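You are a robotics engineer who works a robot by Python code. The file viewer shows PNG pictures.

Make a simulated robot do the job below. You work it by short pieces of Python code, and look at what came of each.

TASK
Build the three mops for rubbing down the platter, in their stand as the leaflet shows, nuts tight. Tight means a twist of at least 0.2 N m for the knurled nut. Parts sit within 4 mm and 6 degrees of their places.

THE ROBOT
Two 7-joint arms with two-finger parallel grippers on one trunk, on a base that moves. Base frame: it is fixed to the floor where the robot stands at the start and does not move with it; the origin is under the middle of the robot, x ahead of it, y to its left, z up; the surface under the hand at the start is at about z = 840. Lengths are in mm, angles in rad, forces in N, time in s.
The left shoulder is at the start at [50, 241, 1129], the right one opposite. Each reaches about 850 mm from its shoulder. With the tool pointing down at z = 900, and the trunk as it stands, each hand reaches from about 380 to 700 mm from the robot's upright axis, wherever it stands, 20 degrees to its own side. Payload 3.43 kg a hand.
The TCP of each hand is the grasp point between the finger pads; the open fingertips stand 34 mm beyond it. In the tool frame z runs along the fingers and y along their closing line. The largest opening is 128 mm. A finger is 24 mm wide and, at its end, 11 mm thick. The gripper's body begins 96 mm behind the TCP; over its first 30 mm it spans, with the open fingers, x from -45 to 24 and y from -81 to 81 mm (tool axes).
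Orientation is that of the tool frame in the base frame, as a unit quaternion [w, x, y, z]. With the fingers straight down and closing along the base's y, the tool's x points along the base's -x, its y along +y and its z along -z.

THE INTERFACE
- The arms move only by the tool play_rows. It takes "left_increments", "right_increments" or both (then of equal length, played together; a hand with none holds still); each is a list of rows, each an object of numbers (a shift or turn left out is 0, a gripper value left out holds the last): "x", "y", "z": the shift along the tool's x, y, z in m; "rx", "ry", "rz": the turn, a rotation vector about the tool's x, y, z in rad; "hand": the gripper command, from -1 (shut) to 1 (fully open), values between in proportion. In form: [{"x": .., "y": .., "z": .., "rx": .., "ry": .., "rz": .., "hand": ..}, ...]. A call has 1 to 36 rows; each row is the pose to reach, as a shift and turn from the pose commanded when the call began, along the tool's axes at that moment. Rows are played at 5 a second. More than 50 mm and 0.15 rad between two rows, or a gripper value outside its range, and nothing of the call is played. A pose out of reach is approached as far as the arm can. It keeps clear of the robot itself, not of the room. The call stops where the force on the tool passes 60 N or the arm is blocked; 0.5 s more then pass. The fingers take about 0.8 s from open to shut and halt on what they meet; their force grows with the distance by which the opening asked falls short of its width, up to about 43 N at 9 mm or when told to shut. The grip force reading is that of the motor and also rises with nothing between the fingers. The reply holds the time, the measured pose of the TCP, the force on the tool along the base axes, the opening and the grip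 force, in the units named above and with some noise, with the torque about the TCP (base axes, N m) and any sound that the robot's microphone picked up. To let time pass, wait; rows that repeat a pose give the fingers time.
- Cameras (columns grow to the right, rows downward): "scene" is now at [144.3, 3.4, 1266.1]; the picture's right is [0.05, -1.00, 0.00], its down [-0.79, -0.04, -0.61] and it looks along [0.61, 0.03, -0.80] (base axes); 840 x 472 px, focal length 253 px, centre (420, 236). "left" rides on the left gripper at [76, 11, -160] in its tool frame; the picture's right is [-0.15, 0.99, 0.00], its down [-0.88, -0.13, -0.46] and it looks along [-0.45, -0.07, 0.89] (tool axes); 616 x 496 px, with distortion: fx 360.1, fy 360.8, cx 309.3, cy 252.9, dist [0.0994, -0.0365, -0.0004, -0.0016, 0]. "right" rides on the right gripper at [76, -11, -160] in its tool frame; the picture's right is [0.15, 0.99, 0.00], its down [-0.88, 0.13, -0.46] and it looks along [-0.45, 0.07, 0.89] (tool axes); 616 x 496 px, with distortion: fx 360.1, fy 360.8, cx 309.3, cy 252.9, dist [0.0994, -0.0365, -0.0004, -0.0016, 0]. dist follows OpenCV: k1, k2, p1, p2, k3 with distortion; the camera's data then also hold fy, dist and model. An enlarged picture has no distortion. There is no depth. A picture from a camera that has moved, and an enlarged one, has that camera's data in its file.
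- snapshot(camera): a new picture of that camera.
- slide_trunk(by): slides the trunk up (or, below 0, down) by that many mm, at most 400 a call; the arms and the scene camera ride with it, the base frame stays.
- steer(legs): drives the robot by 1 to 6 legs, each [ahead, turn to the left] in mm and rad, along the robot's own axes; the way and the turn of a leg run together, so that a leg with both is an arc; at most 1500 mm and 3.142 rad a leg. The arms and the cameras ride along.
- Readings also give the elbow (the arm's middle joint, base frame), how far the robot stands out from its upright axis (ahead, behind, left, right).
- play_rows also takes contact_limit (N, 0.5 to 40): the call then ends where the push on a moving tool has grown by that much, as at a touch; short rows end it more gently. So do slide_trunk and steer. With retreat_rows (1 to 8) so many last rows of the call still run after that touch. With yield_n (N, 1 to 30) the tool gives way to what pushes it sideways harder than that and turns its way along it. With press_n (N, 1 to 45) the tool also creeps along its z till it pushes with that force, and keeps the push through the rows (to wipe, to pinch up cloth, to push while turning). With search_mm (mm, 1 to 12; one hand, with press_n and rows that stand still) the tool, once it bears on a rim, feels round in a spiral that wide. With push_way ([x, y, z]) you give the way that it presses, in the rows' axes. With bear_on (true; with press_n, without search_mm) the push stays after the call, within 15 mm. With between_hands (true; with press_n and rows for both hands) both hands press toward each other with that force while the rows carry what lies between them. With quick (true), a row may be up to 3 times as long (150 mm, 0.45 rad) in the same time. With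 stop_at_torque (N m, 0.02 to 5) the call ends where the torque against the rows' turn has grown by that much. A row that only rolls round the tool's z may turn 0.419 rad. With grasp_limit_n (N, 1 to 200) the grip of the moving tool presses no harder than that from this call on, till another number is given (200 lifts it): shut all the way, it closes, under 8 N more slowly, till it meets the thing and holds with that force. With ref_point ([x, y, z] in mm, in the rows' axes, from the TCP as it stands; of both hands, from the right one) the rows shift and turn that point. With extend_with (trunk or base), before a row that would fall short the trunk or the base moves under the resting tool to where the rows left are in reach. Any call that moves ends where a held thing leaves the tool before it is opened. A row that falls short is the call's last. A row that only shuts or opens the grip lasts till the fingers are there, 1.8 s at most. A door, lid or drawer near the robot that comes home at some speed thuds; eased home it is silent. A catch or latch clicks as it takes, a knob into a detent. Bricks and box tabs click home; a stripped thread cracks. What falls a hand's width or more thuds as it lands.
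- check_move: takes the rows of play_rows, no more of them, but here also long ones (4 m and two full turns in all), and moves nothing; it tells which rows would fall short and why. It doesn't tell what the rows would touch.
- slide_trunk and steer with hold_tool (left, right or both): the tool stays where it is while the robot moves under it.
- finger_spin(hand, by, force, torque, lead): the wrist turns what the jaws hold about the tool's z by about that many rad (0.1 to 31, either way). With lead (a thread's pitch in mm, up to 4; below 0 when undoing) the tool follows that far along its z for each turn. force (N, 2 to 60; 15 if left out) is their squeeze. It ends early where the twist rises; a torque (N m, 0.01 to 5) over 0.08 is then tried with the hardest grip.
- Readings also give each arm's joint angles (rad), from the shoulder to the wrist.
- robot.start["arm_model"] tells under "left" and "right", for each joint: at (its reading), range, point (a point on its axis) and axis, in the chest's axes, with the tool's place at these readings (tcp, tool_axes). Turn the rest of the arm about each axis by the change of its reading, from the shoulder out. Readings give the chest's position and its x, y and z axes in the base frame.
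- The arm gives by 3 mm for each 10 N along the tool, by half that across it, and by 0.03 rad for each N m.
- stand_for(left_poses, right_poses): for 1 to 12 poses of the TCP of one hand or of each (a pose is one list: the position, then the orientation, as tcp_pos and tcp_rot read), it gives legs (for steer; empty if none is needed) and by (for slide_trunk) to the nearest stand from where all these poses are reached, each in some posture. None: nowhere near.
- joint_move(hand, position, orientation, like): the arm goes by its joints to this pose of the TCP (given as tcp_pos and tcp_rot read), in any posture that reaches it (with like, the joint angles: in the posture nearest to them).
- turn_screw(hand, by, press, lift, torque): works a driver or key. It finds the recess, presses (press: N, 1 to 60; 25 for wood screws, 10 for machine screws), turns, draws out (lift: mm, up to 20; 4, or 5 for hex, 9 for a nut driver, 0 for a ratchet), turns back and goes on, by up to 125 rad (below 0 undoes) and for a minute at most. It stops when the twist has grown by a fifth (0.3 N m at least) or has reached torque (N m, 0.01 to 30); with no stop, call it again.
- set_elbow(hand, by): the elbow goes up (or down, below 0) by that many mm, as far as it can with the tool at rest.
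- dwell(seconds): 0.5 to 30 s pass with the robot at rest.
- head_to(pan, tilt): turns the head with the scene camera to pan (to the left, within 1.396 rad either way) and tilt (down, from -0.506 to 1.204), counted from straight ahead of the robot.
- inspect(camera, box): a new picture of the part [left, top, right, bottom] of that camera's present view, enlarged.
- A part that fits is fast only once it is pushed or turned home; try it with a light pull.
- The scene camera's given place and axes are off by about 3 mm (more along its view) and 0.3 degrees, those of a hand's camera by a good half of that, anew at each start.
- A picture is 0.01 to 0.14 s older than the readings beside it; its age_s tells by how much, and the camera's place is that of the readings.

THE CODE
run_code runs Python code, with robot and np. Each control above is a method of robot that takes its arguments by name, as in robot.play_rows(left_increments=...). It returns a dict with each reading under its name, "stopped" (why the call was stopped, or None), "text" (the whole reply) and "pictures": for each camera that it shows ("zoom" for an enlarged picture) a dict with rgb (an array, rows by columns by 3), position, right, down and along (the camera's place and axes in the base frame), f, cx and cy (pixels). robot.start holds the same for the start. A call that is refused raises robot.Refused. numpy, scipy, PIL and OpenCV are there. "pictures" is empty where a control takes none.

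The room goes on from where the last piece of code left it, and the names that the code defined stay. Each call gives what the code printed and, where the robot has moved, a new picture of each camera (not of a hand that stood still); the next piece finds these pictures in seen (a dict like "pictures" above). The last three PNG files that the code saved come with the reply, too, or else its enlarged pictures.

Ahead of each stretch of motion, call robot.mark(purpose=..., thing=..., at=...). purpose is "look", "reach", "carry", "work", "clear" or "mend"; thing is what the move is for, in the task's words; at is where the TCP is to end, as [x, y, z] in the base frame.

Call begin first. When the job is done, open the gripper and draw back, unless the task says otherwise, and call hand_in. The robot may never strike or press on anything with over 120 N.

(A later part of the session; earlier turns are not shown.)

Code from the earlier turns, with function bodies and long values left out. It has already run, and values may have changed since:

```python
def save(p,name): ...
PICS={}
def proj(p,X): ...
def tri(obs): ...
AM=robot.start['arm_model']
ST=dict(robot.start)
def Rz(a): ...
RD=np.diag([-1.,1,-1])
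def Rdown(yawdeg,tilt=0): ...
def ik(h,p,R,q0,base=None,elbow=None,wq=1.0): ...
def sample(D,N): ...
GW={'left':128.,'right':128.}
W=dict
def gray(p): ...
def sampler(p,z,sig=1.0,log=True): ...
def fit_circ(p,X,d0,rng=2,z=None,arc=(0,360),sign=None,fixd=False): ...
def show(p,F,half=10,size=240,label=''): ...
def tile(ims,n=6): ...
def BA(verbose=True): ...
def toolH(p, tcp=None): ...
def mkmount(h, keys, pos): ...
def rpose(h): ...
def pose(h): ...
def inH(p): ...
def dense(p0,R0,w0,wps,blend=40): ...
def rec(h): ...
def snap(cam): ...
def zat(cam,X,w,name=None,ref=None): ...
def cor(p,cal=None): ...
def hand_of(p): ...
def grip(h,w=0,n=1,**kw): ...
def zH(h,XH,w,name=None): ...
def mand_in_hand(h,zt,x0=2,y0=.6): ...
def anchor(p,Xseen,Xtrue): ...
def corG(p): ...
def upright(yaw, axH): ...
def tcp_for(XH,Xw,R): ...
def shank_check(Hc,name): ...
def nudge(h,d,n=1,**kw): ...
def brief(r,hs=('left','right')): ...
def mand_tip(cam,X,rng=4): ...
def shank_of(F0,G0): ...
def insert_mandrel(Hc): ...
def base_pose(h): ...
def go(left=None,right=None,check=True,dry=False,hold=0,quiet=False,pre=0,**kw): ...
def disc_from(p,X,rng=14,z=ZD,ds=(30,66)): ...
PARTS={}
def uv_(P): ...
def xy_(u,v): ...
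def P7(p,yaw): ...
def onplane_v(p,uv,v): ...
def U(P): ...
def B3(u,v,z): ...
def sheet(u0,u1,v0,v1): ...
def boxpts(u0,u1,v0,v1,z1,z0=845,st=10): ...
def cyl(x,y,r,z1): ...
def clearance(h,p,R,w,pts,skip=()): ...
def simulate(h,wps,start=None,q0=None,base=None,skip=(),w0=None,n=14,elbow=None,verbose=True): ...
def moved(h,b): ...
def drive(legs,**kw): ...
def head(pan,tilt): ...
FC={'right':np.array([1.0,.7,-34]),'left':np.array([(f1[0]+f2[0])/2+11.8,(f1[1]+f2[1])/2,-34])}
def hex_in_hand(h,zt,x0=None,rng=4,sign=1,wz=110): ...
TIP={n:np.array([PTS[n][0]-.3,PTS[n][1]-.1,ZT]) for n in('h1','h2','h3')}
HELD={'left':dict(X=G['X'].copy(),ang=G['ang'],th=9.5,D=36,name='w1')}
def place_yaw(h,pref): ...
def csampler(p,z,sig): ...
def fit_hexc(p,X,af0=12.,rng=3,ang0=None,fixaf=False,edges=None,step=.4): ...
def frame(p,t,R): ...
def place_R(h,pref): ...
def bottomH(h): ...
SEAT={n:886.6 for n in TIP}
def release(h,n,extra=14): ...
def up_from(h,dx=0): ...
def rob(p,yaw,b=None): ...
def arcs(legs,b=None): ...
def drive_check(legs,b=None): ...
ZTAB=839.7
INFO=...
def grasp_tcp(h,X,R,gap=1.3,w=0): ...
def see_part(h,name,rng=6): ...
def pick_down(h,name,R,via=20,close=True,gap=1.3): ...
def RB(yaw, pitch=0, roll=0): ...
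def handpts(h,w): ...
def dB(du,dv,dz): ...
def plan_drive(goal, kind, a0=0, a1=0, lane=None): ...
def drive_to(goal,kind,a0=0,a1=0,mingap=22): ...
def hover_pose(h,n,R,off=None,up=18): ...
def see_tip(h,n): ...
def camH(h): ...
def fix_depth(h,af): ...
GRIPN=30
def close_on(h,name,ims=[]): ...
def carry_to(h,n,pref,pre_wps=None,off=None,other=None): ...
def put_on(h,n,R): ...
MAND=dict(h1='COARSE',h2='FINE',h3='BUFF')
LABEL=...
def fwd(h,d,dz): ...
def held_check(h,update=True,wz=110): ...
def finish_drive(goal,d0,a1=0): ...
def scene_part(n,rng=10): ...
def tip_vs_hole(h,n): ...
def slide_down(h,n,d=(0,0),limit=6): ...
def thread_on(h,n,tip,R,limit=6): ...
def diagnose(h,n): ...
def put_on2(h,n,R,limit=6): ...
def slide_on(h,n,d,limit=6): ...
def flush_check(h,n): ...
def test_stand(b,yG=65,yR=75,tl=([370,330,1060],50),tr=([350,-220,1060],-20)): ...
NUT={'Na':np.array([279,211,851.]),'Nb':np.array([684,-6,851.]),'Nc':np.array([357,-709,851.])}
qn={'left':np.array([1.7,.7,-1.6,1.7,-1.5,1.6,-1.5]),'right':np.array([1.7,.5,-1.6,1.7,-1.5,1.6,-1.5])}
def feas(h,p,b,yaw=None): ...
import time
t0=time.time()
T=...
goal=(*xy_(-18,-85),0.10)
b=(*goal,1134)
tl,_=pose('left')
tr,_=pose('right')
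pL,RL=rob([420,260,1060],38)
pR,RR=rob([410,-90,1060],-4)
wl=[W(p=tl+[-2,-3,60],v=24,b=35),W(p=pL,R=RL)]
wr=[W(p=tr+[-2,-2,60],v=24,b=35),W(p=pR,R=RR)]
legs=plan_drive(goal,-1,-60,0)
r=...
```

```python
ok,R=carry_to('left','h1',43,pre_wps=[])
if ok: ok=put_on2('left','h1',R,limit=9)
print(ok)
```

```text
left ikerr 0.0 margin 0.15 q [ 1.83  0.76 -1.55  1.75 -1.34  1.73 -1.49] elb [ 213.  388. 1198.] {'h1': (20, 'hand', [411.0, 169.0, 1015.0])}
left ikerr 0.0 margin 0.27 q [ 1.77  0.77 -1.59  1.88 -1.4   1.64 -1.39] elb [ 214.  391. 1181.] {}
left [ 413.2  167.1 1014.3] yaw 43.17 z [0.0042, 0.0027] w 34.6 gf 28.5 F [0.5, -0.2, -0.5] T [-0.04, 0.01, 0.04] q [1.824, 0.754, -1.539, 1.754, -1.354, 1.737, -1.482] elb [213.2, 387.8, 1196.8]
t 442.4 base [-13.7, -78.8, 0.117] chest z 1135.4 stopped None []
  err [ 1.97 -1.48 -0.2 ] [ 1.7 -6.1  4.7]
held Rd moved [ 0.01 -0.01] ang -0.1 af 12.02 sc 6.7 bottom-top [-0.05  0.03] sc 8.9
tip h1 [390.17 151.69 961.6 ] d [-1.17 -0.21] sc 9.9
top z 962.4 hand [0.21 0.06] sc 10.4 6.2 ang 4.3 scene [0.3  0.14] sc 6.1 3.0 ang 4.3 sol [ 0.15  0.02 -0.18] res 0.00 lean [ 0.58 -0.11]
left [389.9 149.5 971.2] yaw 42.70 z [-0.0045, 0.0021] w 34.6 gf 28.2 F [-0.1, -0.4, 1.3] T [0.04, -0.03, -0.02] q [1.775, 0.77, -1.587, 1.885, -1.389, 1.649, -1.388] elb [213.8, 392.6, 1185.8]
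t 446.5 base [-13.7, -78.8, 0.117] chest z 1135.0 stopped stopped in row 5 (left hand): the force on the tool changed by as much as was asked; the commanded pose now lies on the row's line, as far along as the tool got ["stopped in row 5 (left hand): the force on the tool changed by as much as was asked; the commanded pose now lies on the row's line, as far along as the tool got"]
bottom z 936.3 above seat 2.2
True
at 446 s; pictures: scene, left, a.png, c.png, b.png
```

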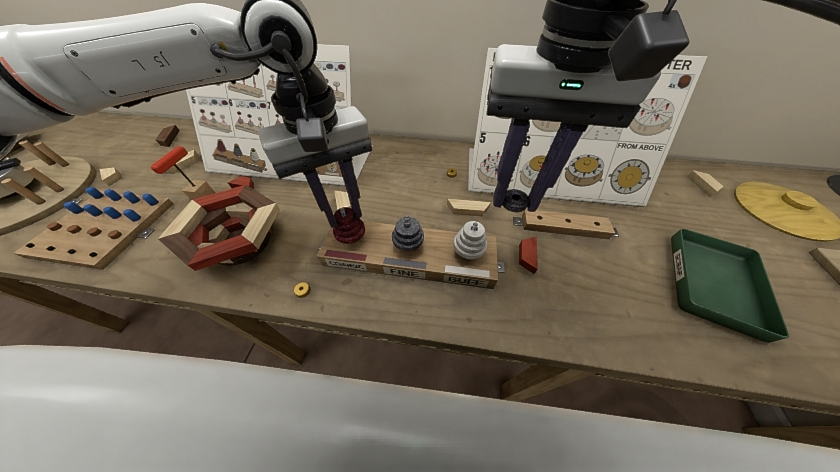

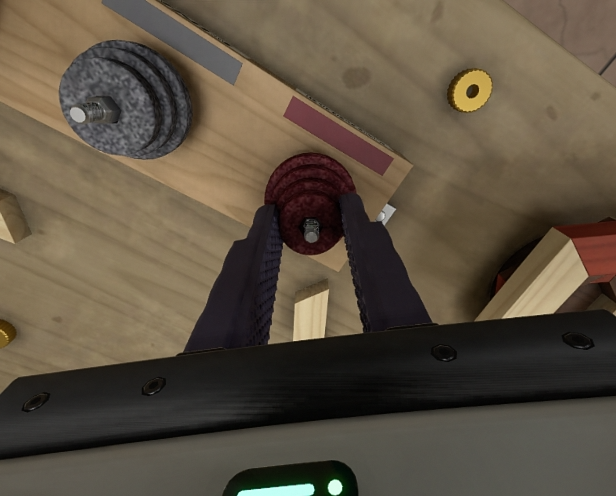

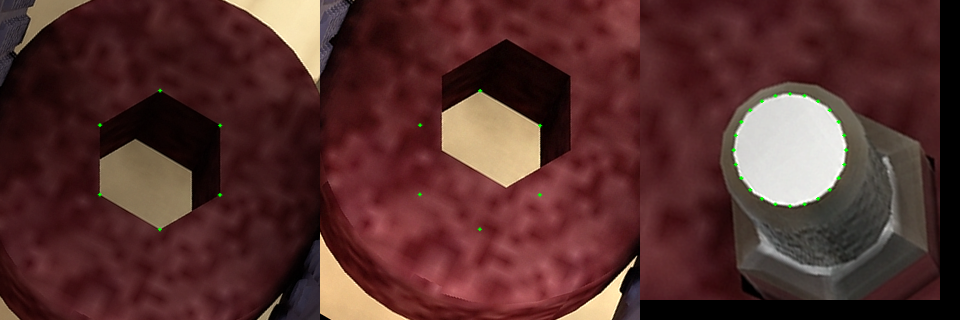

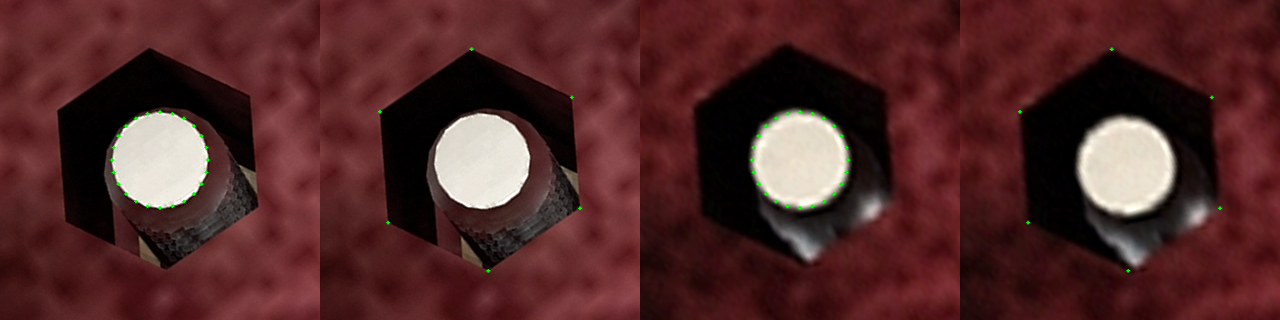

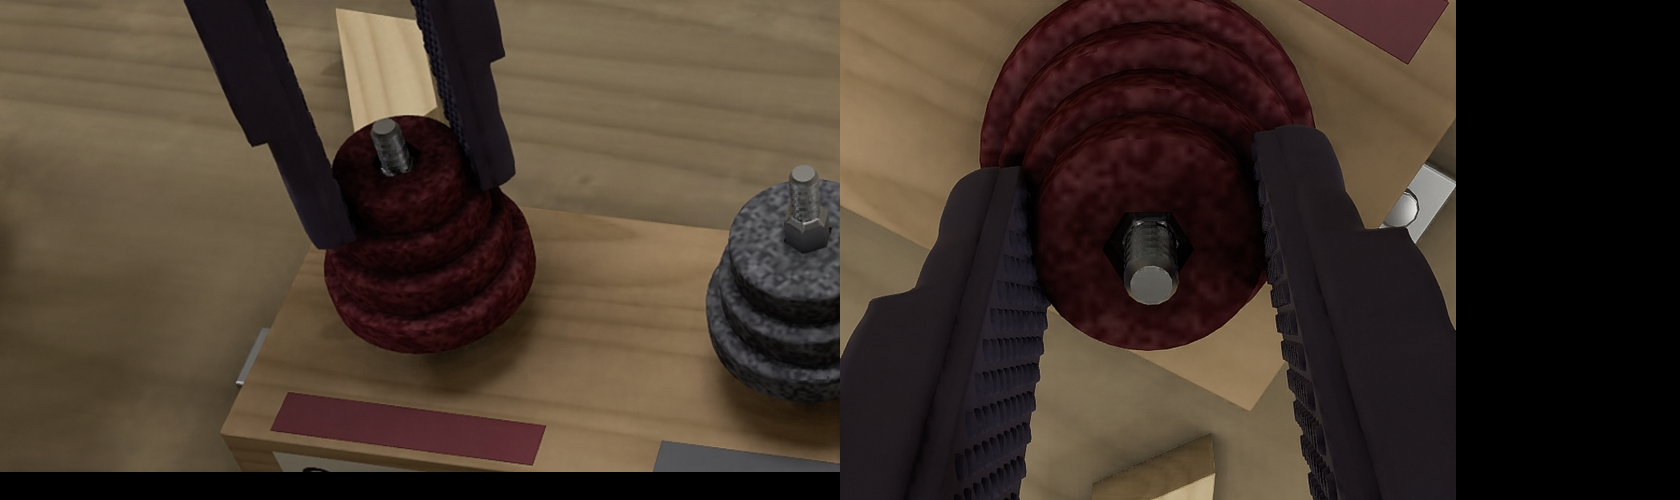

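```python
X=NUT['Na']
pl=zat('left',X,70); ps=zat('scene',X,60); pt=zat('left',TIP['h2']-[0,0,10],90); pt2=zat('scene',TIP['h3']-[0,0,10],50)
save(np.vstack([tile([pl['rgb'],ps['rgb']]),tile([pt['rgb'],pt2['rgb']])]),'a.png')
cl,cs=cor(pl),cor(ps)
Fl=fit_circ(cl,X,8.5,rng=5); Fs=fit_circ(cs,X,8.5,rng=5); print(Fl,Fs)
print(tri([(cl,proj(cl,Fl['X'])),(cs,proj(cs,Fs['X']))]))
save(tile([show(cl,Fl,20,500),show(cs,Fs,20,500)]),'b.png')
```

```text
{'X': array([276.85, 211.62, 851.  ]), 'd': np.float64(8.791323051177596), 'sc': np.float64(8.402243562719734)} {'X': array([278.5, 210.8, 851. ]), 'd': np.float64(8.774611432386997), 'sc': np.float64(7.292807109039629)}
(array([277.55, 210.17, 853.15]), [array([-8.7, -1.7]), array([-5.6, -0.1])])
at 446 s; pictures: a.png, b.png
```

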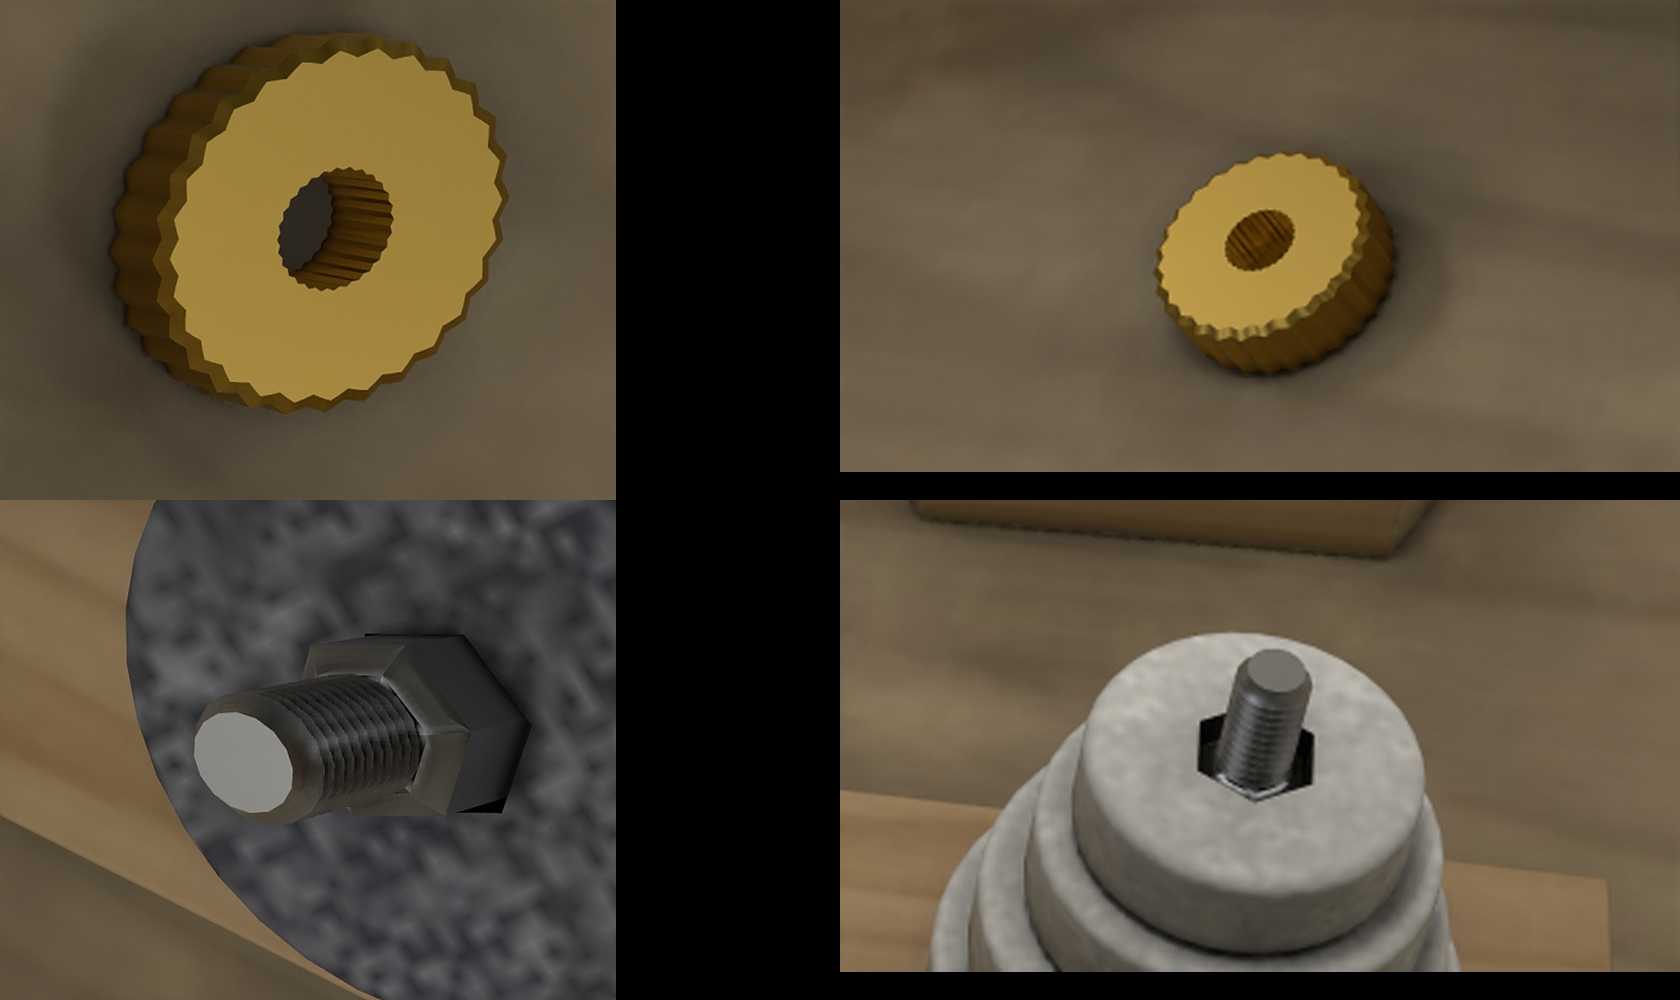

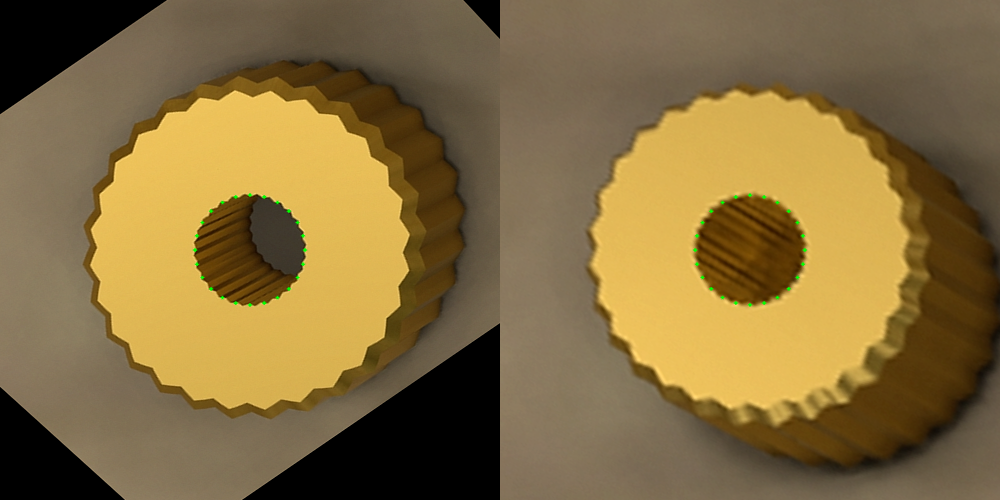

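```python
from scipy.ndimage import map_coordinates, gaussian_filter1d
def samp(c,X):
    uv=proj(c,X); g=c['rgb'].astype(float).mean(2); return map_coordinates(g,[uv[...,1],uv[...,0]],order=1)
# thickness: far rim of the hole's bottom
v=cl['position']-Fl['X']; a0=np.arctan2(-v[1],-v[0]); a=a0+np.radians(np.linspace(-40,40,41)); res=[]
for th in np.arange(7,14,.1):
    P=lambda r:np.stack([Fl['X'][0]+r*np.cos(a),Fl['X'][1]+r*np.sin(a),np.full_like(a,851-th)],-1)
    uv1=proj(cl,P(4.55)).round().astype(int); uv2=proj(cl,P(4.2)).round().astype(int)
    f=lambda uv:(cl['rgb'][uv[:,1],uv[:,0],0].astype(float)-cl['rgb'][uv[:,1],uv[:,0],2])
    res.append((round(th,1),(f(uv1)-f(uv2)).mean().round(1)))
print(sorted(res,key=lambda r:-r[1])[:5])
for p,n in ((pt,'h2'),(pt2,'h3')):
    c=cor(p); G=fit_circ(c,TIP[n],6,fixd=True,rng=4); v=c['position']-G['X']; a0=np.arctan2(v[1],v[0])
    a=a0+np.radians(np.linspace(-25,25,31)); z=np.arange(947,960,.02)
    Xs=np.stack(np.broadcast_arrays(G['X'][0]+4*np.cos(a)[None],G['X'][1]+4*np.sin(a)[None],z[:,None]),-1)
    s=samp(c,Xs).mean(1); s=s-gaussian_filter1d(s,50); Fq=np.abs(np.fft.rfft(s*np.hanning(len(s)),16384)); fr=np.fft.rfftfreq(16384,.02); k=np.argmax(Fq*(fr>.4)); print(n,'pitch',1/fr[k])
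print(LABEL,MAND,GRIPN,ZTAB)
```

```text
[(np.float64(11.5), np.float64(14.8)), (np.float64(11.6), np.float64(14.6)), (np.float64(11.3), np.float64(14.3)), (np.float64(11.7), np.float64(14.3)), (np.float64(11.4), np.float64(14.2))]
h2 pitch 1.2506870229007634
h3 pitch 1.2459315589353612
{'Wa': 'largest white disc', 'Wc': 'second white disc', 'Wd': 'third white disc', 'Wb': 'smallest white disc', 'Ga': 'largest grey disc', 'Gb': 'second grey disc', 'Gc': 'third grey disc', 'Gd': 'smallest grey disc', 'Rb': 'largest red disc', 'Rc': 'second red disc', 'Ra': 'third red disc', 'Rd': 'smallest red disc'} {'h1': 'COARSE', 'h2': 'FINE', 'h3': 'BUFF'} 30 839.7
at 446 s; pictures: none, as the robot has not moved
```

```python
from scipy.spatial.distance import cdist
def hh(pl,Rl,pr,Rr,wl=52,wr=52):
    A=handpts('left',wl); B=handpts('right',wr)
    XA=pl+A[:,:3]@(Rl@RD).T; XB=pr+B[:,:3]@(Rr@RD).T
    return (cdist(XA,XB)-A[:,3][:,None]-B[:,3][None]).min()
for k,v in NUT.items(): PARTS[k]=dict(X=v.copy(),d=8.8); INFO[k]=(27.6,11.4); LABEL[k]='knurled nut'
PARTS['Na']['X']=np.array([277.8,211.2,851.])
Rg=place_R('right',0)
for y in (20,40,60,80):
    R=Rdown(y); g=grasp_tcp('left',PARTS['Na']['X'],R)
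    print(y,[round(hh(g+[0,0,dz],R,p,Rg)) for dz in (52,0) for p in (hover_pose('right','h2',Rg),tcp_for(bottomH('right'),[*TIP['h2'][:2],934],Rg))])
    q,st=simulate('left',[up_from('left'),W(p=g+[15,-5,130],R=R,b=50),W(p=g+[0,0,52]),W(p=g)],n=16,skip=('h1',),w0=52)
```

```text
20 [72, 43, 96, 56]
left ikerr 0.0 margin 0.17 q [ 1.58  1.18 -1.68  2.34 -1.64  1.5  -1.74] elb [ 110.  459. 1134.] {'stand': (39, 'hand', [276.0, 209.0, 875.0])}
40 [77, 53, 104, 64]
left ikerr 0.0 margin 0.17 q [ 1.61  1.18 -1.71  2.34 -1.63  1.49 -1.39] elb [ 111.  458. 1137.] {'stand': (26, 'hand', [277.0, 209.0, 875.0])}
60 [79, 50, 103, 62]
left ikerr 0.0 margin 0.17 q [ 1.63  1.18 -1.73  2.34 -1.63  1.48 -1.04] elb [ 112.  458. 1140.] {'stand': (17, 'hand', [278.0, 209.0, 875.0])}
80 [79, 58, 103, 69]
left ikerr 0.0 margin 0.17 q [ 1.65  1.17 -1.76  2.34 -1.62  1.47 -0.7 ] elb [ 113.  458. 1143.] {'stand': (19, 'hand', [279.0, 209.0, 875.0])}
at 446 s; pictures: none, as the robot has not moved
```

```python
def both_gap(wl,wr):
    Dl=dense(*base_pose('left'),GW['left'],wl); Dr=dense(*base_pose('right'),GW['right'],wr); N=int(np.ceil(max(Dl['T'][-1],Dr['T'][-1])))
    return [round(hh(a[0],a[1],b[0],b[1])) for a,b in zip(sample(Dl,N),sample(Dr,N))]
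RNa=Rdown(32); gNa=grasp_tcp('left',PARTS['Na']['X'],RNa); hN=gNa+Rz(np.radians(32))@np.array([-3,0,52])
wl=[up_from('left'),W(p=hN+[12,-3,82],R=RNa,w=52,b=50),W(p=hN)]
simulate('left',wl,n=24,skip=()) 
Rg=place_R('right',0); gaps=both_gap(wl,[W(p=hover_pose('right','h2',Rg),R=Rg)]); print(gaps)
if min(gaps)>40:
    robot.mark(purpose='clear',thing=LABEL['Rd'],at=hN.round().tolist())
    release('left','h1',16)
    ok,R=carry_to('right','h2',0,pre_wps=[],other=dict(left=wl))
    if ok: ok=put_on2('right','h2',R,limit=9)
    print(ok,SEAT)
```

```text
left ikerr 0.0 margin 0.16 q [ 1.71  1.18 -1.61  2.35 -1.47  1.6  -1.53] elb [ 109.  459. 1153.] {'stand': (42, 'hand', [274.0, 207.0, 927.0]), 'h1': (3, 'hand', [390.0, 150.0, 971.0])}
[111, 98, 84, 75, 81, 81, 74, 72, 73]
right ikerr 0.0 margin 0.27 q [ 1.85 -0.02 -1.57  1.24 -1.3   1.65 -1.76] elb [ 354. -254. 1222.] {'h2': (22, 'hand', [427.0, 36.0, 1016.0]), 'h3': (45, 'hand', [413.0, -49.0, 1039.0])}
right ikerr 0.0 margin 0.35 q [ 1.8   0.01 -1.62  1.41 -1.34  1.57 -1.64] elb [ 360. -262. 1203.] {}
left [272.9 207.4 928.5] yaw 32.37 z [-0.0034, -0.0051] w 51.4 gf 0.0 F [0.0, 0.9, -0.1] T [-0.01, 0.03, 0.01] q [1.702, 1.187, -1.593, 2.353, -1.463, 1.604, -1.52] elb [108.7, 458.8, 1153.2]
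right [ 426.9   35.2 1014.4] yaw 0.24 z [0.0025, 0.0007] w 34.4 gf 28.0 F [0.1, -0.1, 0.1] T [0.0, 0.01, -0.03] q [1.843, -0.021, -1.56, 1.246, -1.316, 1.662, -1.752] elb [354.3, -252.6, 1218.4]
t 449.3 base [-13.7, -78.8, 0.117] chest z 1134.6 stopped None []
  err [-1.34  0.    1.5 ] [-5.   3.4  6.4]
  err [-0.42 -0.82 -1.5 ] [ 0.7 -3.9  3.9]
held Gd moved [ 0.   -0.01] ang -0.1 af 12.09 sc 7.1 bottom-top [ 0.03 -0.17] sc 11.6
tip h2 [399.15  36.05 961.6 ] d [-1.74 -0.86] sc 8.4
top z 961.5 hand [-0.84 -0.21] sc 8.0 6.4 ang 4.9 scene [-1.93 -0.76] sc 5.1 2.7 ang 4.4 sol [ 0.15 -0.08  2.36] res 0.01 lean [0.12 0.04]
right [397.   37.3 970.5] yaw -0.26 z [-0.0017, 0.0004] w 34.4 gf 28.3 F [0.1, -0.6, 5.5] T [0.0, -0.04, 0.02] q [1.792, 0.005, -1.611, 1.405, -1.344, 1.571, -1.628] elb [361.0, -260.4, 1203.7]
t 452.8 base [-13.7, -78.8, 0.117] chest z 1135.8 stopped None []
  err [-0.08  1.79  2.94] [ 2.5 -4.4  0.4]
bottom z 934.2 above seat 0.1
True {'h1': 946.6, 'h2': 934.1, 'h3': 946.6}
at 453 s; pictures: scene, right, left, a.png, c.png, b.png
```

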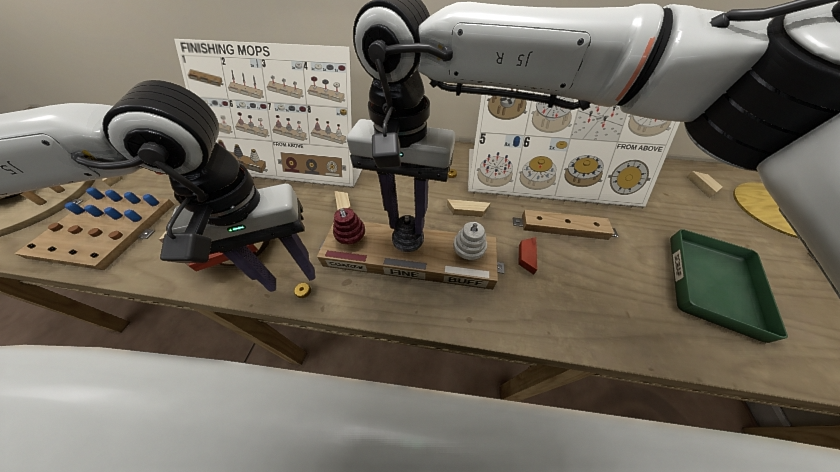

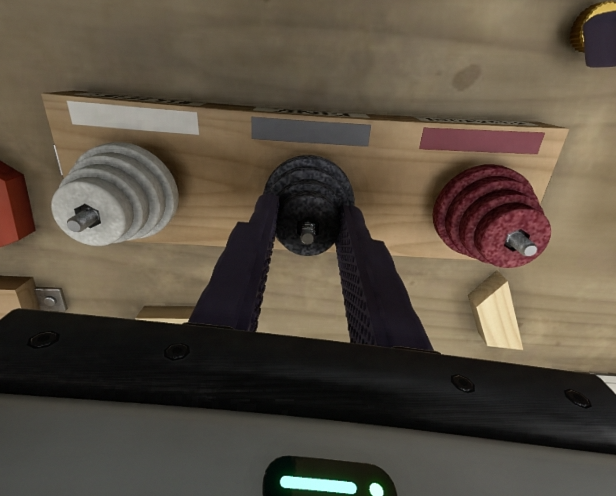

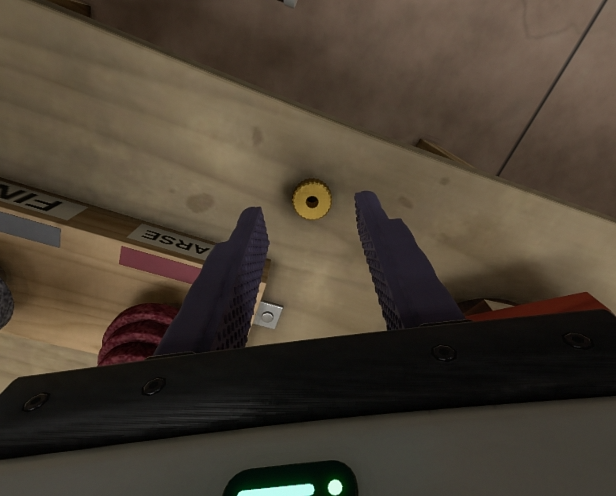

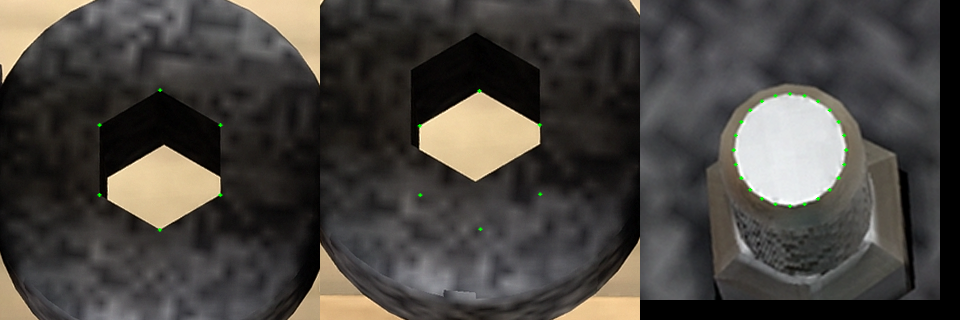

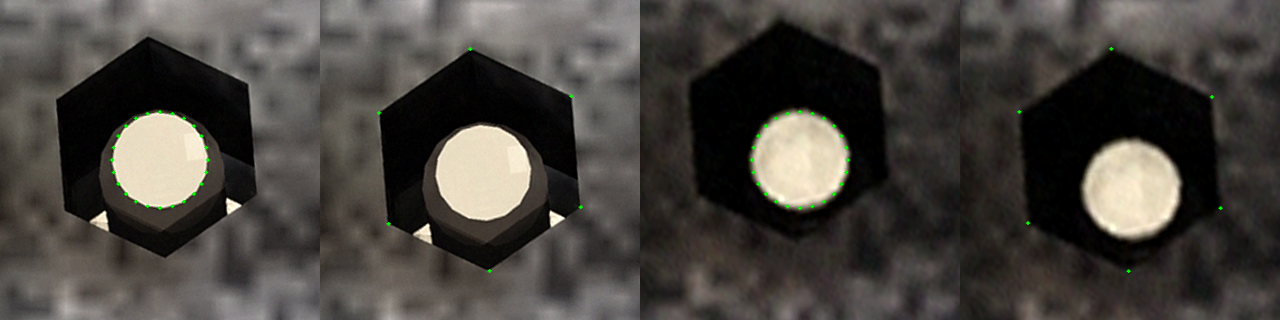

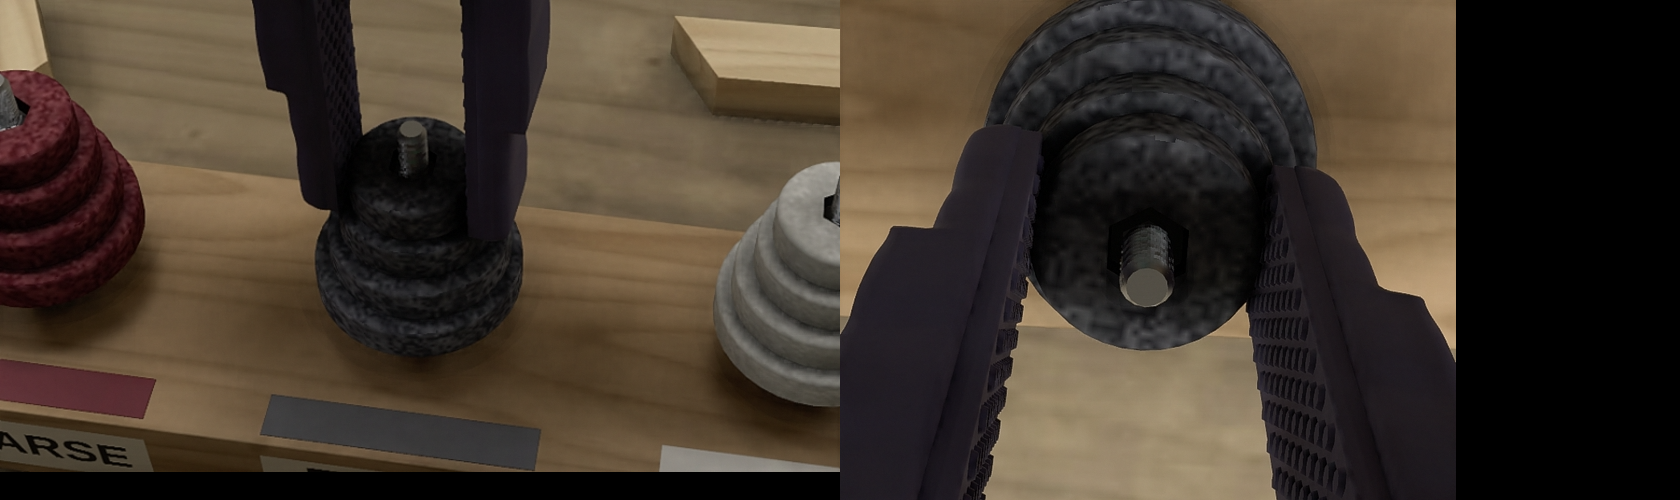

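```python
def see_nut(h,name,rng=6):
    X=PARTS[name]['X']; c=cor(zat(h,X,110)); F=fit_circ(c,X,8.8,rng=rng,sign=1)
    print('see',name,F['X'],'d',(F['X']-X)[:2],'dia %.2f sc %.1f'%(F['d'],F['sc']))
    ok=F['sc']>4 and abs(F['d']-8.8)<.35
    if ok: PARTS[name]=F
    return ok,F,show(c,F,24,320,name)
ok,F,im=see_nut('left','Na'); ims=[im]
for k in ('r_Nc','s_Nc'):
    c=cor(PICS[k]); F=fit_circ(c,NUT['Nc'],8.8,rng=6,sign=1); print(k,F); ims.append(show(c,F,24,320,k))
    if k=='s_Nc' and F['sc']>4: PARTS['Nc']=F
save(tile(ims),'a.png')
NG=2.8
for y in (-50,-70,-90):
    RNc=Rdown(y); gNc=grasp_tcp('right',PARTS['Nc']['X'],RNc,NG); hC=gNc+Rz(np.radians(y))@np.array([-3,0,52])
    wr=[up_from('right'),W(p=[420,-330,1030],R=Rdown(y/2),w=52,b=120),W(p=hC+[12,50,70],R=RNc,b=50),W(p=hC)]
    q,st=simulate('right',wr,n=24,skip=('h2',)); simulate('right',[W(p=gNc)],start=st,q0=q,n=4,w0=52)
    go(right=wr,dry=True)
```

```text
see Na [276.98 210.82 851.  ] d [-0.82 -0.38] dia 8.77 sc 7.0
r_Nc {'X': array([ 354.5 , -711.08,  851.  ]), 'd': np.float64(8.732488648901306), 'sc': np.float64(6.8083479609113375)}
s_Nc {'X': array([ 356.51, -710.54,  851.  ]), 'd': np.float64(8.765517418658552), 'sc': np.float64(8.620741779550766)}
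right ikerr 0.0 margin 0.08 q [ 1.86  1.73 -1.71  1.4  -1.64  1.71 -2.49] elb [  67. -624. 1125.] {'h3': (25, 'hand', [401.0, -24.0, 1020.0]), 'tray': (34, 'hand', [353.0, -708.0, 928.0])}
right ikerr 0.0 margin 0.30 q [ 1.8   1.73 -1.83  1.39 -1.6   1.53 -2.49] elb [  68. -624. 1124.] {'tray': (20, 'hand', [355.0, -710.0, 876.0])}
CHECK 22 rows: every row is in reach
right ikerr 0.0 margin 0.08 q [ 1.88  1.73 -1.72  1.4  -1.64  1.71 -2.14] elb [  68. -624. 1124.] {'h3': (25, 'hand', [403.0, -60.0, 1021.0]), 'tray': (39, 'hand', [354.0, -707.0, 928.0])}
right ikerr 0.0 margin 0.30 q [ 1.82  1.73 -1.85  1.39 -1.61  1.54 -2.14] elb [  68. -624. 1123.] {'tray': (32, 'hand', [356.0, -710.0, 876.0])}
CHECK 22 rows: every row is in reach
right ikerr 0.0 margin 0.08 q [ 1.9   1.73 -1.74  1.4  -1.65  1.71 -1.79] elb [  70. -624. 1123.] {'h3': (25, 'hand', [401.0, -24.0, 1020.0]), 'tray': (49, 'hand', [356.0, -707.0, 928.0])}
right ikerr 0.0 margin 0.29 q [ 1.84  1.73 -1.86  1.39 -1.61  1.54 -1.79] elb [  68. -624. 1122.] {'jig': (58, 'hand', [356.0, -710.0, 876.0]), 'tray': (45, 'hand', [356.0, -708.0, 911.0])}
CHECK 22 rows: every row is in reach
at 453 s; pictures: scene, a.png
```

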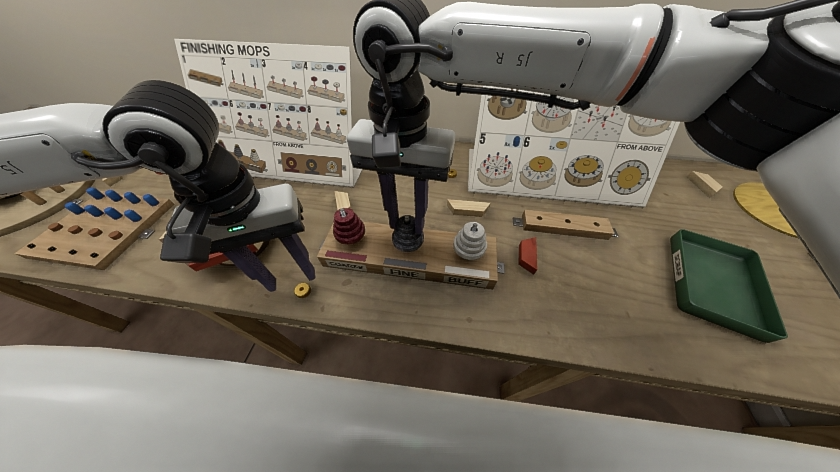

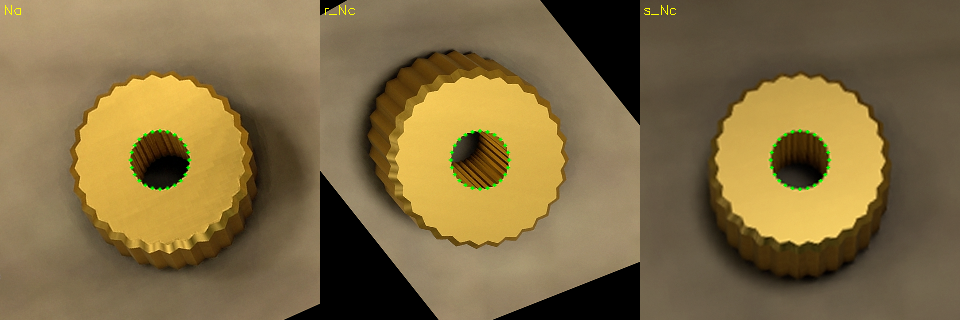

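```python
y=-75; RNc=Rdown(y); gNc=grasp_tcp('right',PARTS['Nc']['X'],RNc,NG); hC=gNc+Rz(np.radians(y))@np.array([-3,0,52])
wr=[up_from('right'),W(p=[420,-330,1030],R=Rdown(y/2),w=52,b=120),W(p=hC+[12,50,70],R=RNc,b=50),W(p=hC)]
robot.mark(purpose='clear',thing=LABEL['Gd'],at=np.array(wr[0]['p']).round().tolist())
release('right','h2',16)
robot.mark(purpose='reach',thing='knurled nut',at=gNc.round().tolist())
r=go(right=wr,hold=1)
def held_nut(h,update=True,wz=90):
    P=HELD[h]; a=frame(inH(zH(h,P['X'],wz)),P['X'],np.eye(3))
    F=fit_circ(a,np.zeros(3),8.8,rng=2.5,sign=1)
    print('held',P['name'],'moved',F['X'][:2],'dia %.2f sc %.1f'%(F['d'],F['sc']))
    im=show(a,F,16,400)
    if update and F['sc']>4 and abs(F['d']-8.8)<.35: P['X']=P['X']+F['X']
    return F,a,im
def pick_nut(h,name,R,via=20):
    D,th=INFO[name]; ok,F,im=see_nut(h,name); ims=[im]
    if not ok: save(tile(ims),'a.png'); print('NOT SURE'); return False
    tp=grasp_tcp(h,F['X'],R,NG,GW[h]); robot.mark(purpose='reach',thing='knurled nut',at=tp.round().tolist())
    r=go(**{h:[W(p=tp+[0,0,via],R=R,v=16,b=12),W(p=tp,v=9)]})
    if r is None or r['stopped']: return False
    ok,F,im=see_nut(h,name,4); ims.append(im); t,Rt=pose(h); Rh=Rt@RD; XH=Rh.T@(F['X']-t); print('in hand',XH,'FC',FC[h],'overlap %.1f'%(XH[2]+34))
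    save(tile(ims),'a.png')
    if not(ok and abs(XH[1]-FC[h][1])<4 and abs(XH[0]-FC[h][0])<1.6 and 6.5<XH[2]+34<10.3): print('NOT CLOSED'); return False
    return close_nut(h,name,ims)
def close_nut(h,name,ims=[]):
    D,th=INFO[name]; F=PARTS[name]; t,Rt=pose(h); Rh=Rt@RD; XH=Rh.T@(F['X']-t)
    r=grip(h,0,grasp_limit_n=GRIPN); print('width',ST[h+'_gripper_width'],'gf',ST[h+'_grip_force'],'F',ST[h+'_ft_force'])
    HELD[h]=dict(name=name,D=D,th=th,X=np.array([XH[0],FC[h][1],XH[2]]),R=np.eye(3))
    F,a,im=held_nut(h); save(tile(ims+[im]),'a.png'); return abs(ST[h+'_gripper_width']-D)<3.6
if r and not r['stopped']:
    ok=pick_nut('left','Na',RNa); print(ok,SEAT,HELD)
```

```text
right [ 356.2 -706.9  926.7] yaw -74.69 z [-0.0026, 0.003] w 52.4 gf 0.1 F [-0.2, -0.2, -0.1] T [-0.03, -0.01, -0.01] q [1.772, 1.719, -1.628, 1.388, -1.621, 1.707, -2.058] elb [72.3, -622.1, 1125.9]
t 458.9 base [-13.7, -78.8, 0.117] chest z 1130.8 stopped None []
  err [ 1.4  -0.04 -1.8 ] [3.  2.6 5.5]
see Na [276.95 211.47 851.  ] d [-0.03  0.65] dia 8.77 sc 7.1
left [276.4 207.3 875.2] yaw 31.81 z [-0.0008, -0.004] w 51.4 gf 0.1 F [-0.7, -0.3, 0.1] T [0.02, -0.01, 0.02] q [1.585, 1.182, -1.656, 2.34, -1.613, 1.513, -1.539] elb [110.1, 458.6, 1132.2]
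t 460.4 base [-13.7, -78.8, 0.117] chest z 1130.8 stopped None []
  err [ 0.47 -1.96 -1.3 ] [-4.   0.8 -3.3]
see Na [276.05 210.3  851.  ] d [-0.9  -1.17] dia 8.70 sc 5.7
in hand [  1.35   2.81 -24.19] FC [  2.04   1.34 -34.  ] overlap 9.8
width 25.0 gf 25.7 F [0.3, -0.2, 0.1]
held Na moved [-0.22  0.03] dia 8.74 sc 4.8
True {'h1': 946.6, 'h2': 946.6, 'h3': 946.6} {'left': {'name': 'Na', 'D': 27.6, 'th': 11.4, 'X': array([  1.13,   1.36, -24.19]), 'R': array([[1., 0., 0.],
       [0., 1., 0.],
       [0., 0., 1.]])}}
at 462 s; pictures: scene, right, left, a.png
```

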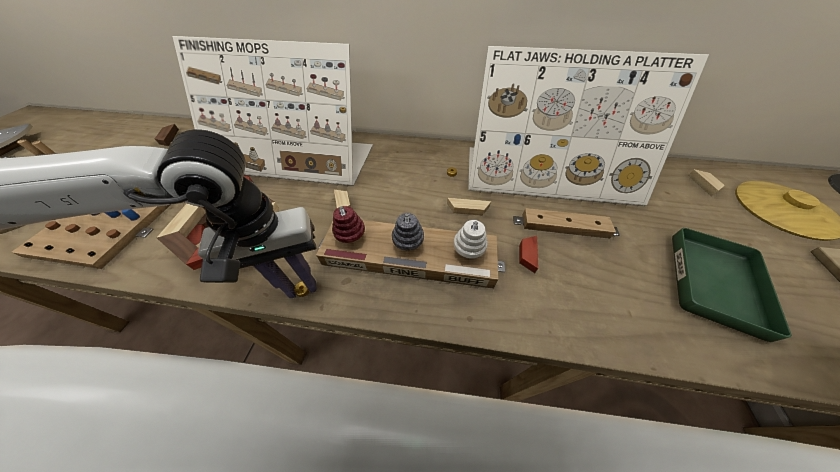

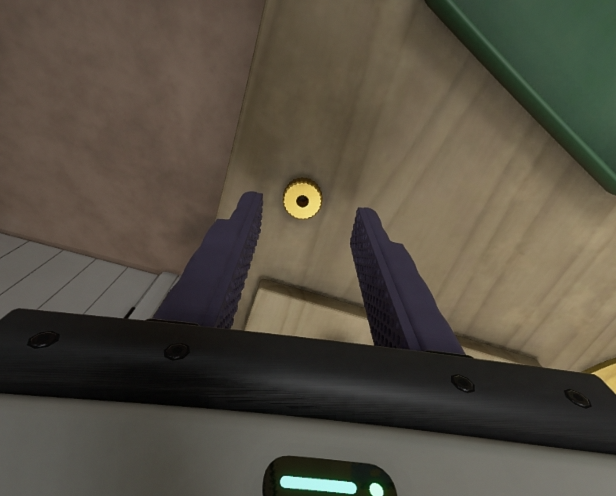

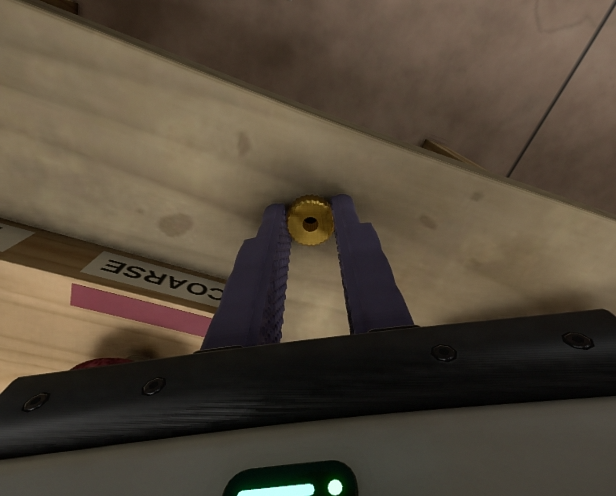

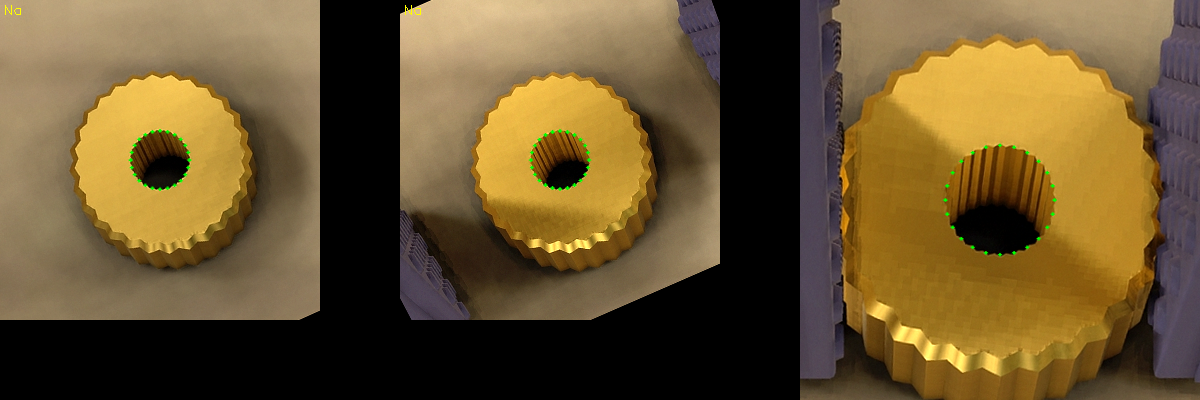

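```python
z=robot.inspect(camera='scene',box=[170,85,370,190])['pictures']['zoom']; save(z['rgb'],'a.png')
RN=Rdown(185); hp=hover_pose('left','h1',RN,up=16); t,_=pose('left')
wl=[W(p=t+[0,0,45],v=22,b=25),W(p=[t[0]+25,t[1]-15,hp[2]+6],R=Rdown(105),b=50),W(p=hp,R=RN)]
q,st=simulate('left',wl,n=30); go(left=wl,dry=True)
tp=tcp_for(bottomH('left'),TIP['h1'],RN)
simulate('left',[W(p=tp),W(R=Rdown(100),b=0),W(R=Rdown(0),b=0),W(R=Rdown(-30))],start=st,q0=q,n=20,skip=('h1',))
print(hp,tp)
```

```text
left ikerr 0.0 margin 0.17 q [ 1.97  0.79 -1.66  1.93 -1.25  1.65  1.11] elb [ 196.  396. 1218.] {'stand': (43, 'hand', [277.0, 208.0, 875.0]), 'h1': (18, 'hand', [369.0, 151.0, 1013.0])}
CHECK 24 rows: every row is in reach
left ikerr 0.0 margin 0.25 q [ 1.74  0.76 -1.45  1.85 -1.39  1.76 -2.66] elb [ 217.  390. 1173.] {}
[ 368.64  151.28 1013.19] [392.35 153.36 997.19]
at 462 s; pictures: scene, a.png
```

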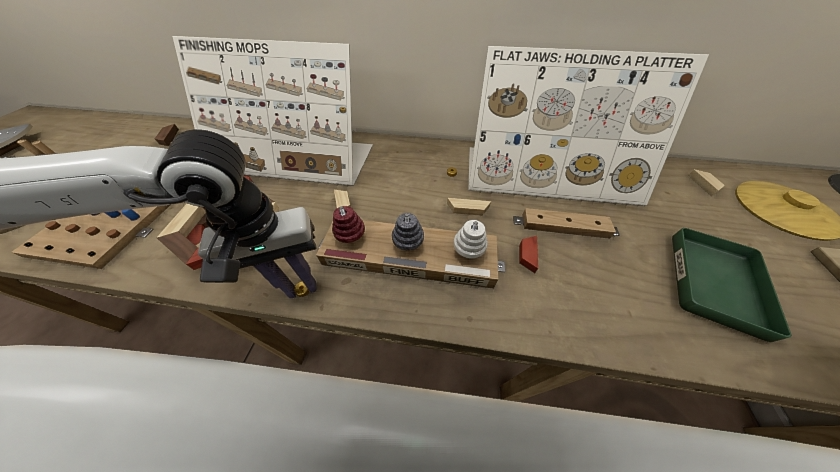

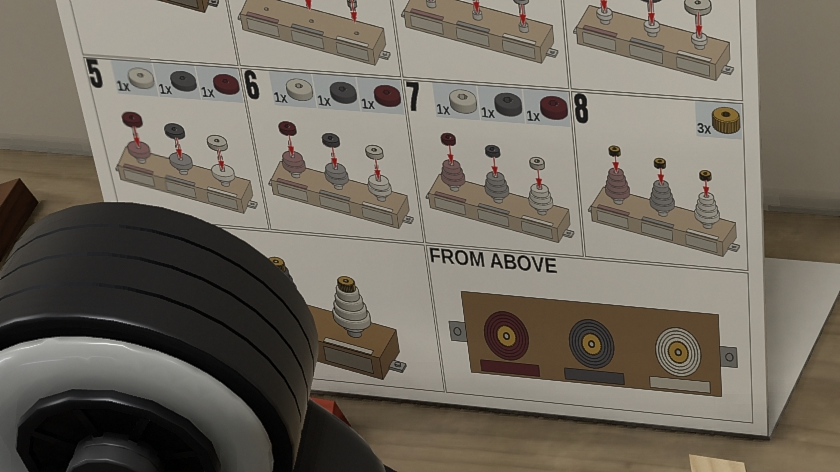

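```python
wl=[W(p=t+[0,0,45],R=Rdown(38),v=24,b=25),W(p=[t[0]+25,t[1]-15,hp[2]+6],R=Rdown(105),b=50),W(p=hp,R=RN)]
robot.mark(purpose='carry',thing='knurled nut onto the COARSE mandrel',at=tp.round().tolist())
r=go(left=wl,hold=1)
F,a,im=held_nut('left'); Ft,im2=see_tip('left','h1')
def nut_bottom(h,a,F):
    # far rim of the hole's lower end: tells the tilt of the nut in the fingers
    return fit_circ(a,F['X']-[0,0,HELD[h]['th']],8.8,rng=1.5,arc=(-50,50),fixd=True)
Bm=nut_bottom('left',a,F); print('bottom-top',(Bm['X']-F['X'])[:2],Bm['sc'])
S={n:mand_tip('scene',TIP[n],5)[0] for n in TIP}; print({n:((S[n]['X']-TIP[n])[:2].round(2),round(S[n]['sc'],1)) for n in S})
save(tile([im,show(a,Bm,16,400),im2]),'a.png')
```

```text
left [ 367.1  150.6 1013.7] yaw -174.93 z [0.006, 0.0062] w 25.0 gf 26.0 F [0.5, -0.4, -0.8] T [-0.01, 0.01, -0.01] q [1.965, 0.791, -1.656, 1.93, -1.251, 1.66, 1.115] elb [196.4, 394.1, 1221.4]
t 467.4 base [-13.7, -78.8, 0.117] chest z 1131.2 stopped None []
  err [-1.54 -0.68  0.51] [ 6.2 -6.   1.2]
held Na moved [1.35 0.73] dia 8.74 sc 0.8
tip h1 [385.91 149.3  961.6 ] d [-5.43 -2.6 ] sc 9.2
bottom-top [-1.5  -0.71] 6.064343444971981
{'h1': (array([-5.76,  4.11]), np.float64(1.2)), 'h2': (array([0.11, 0.05]), np.float64(4.8)), 'h3': (array([ 0.56, -0.02]), np.float64(5.2))}
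at 467 s; pictures: scene, left, a.png
```

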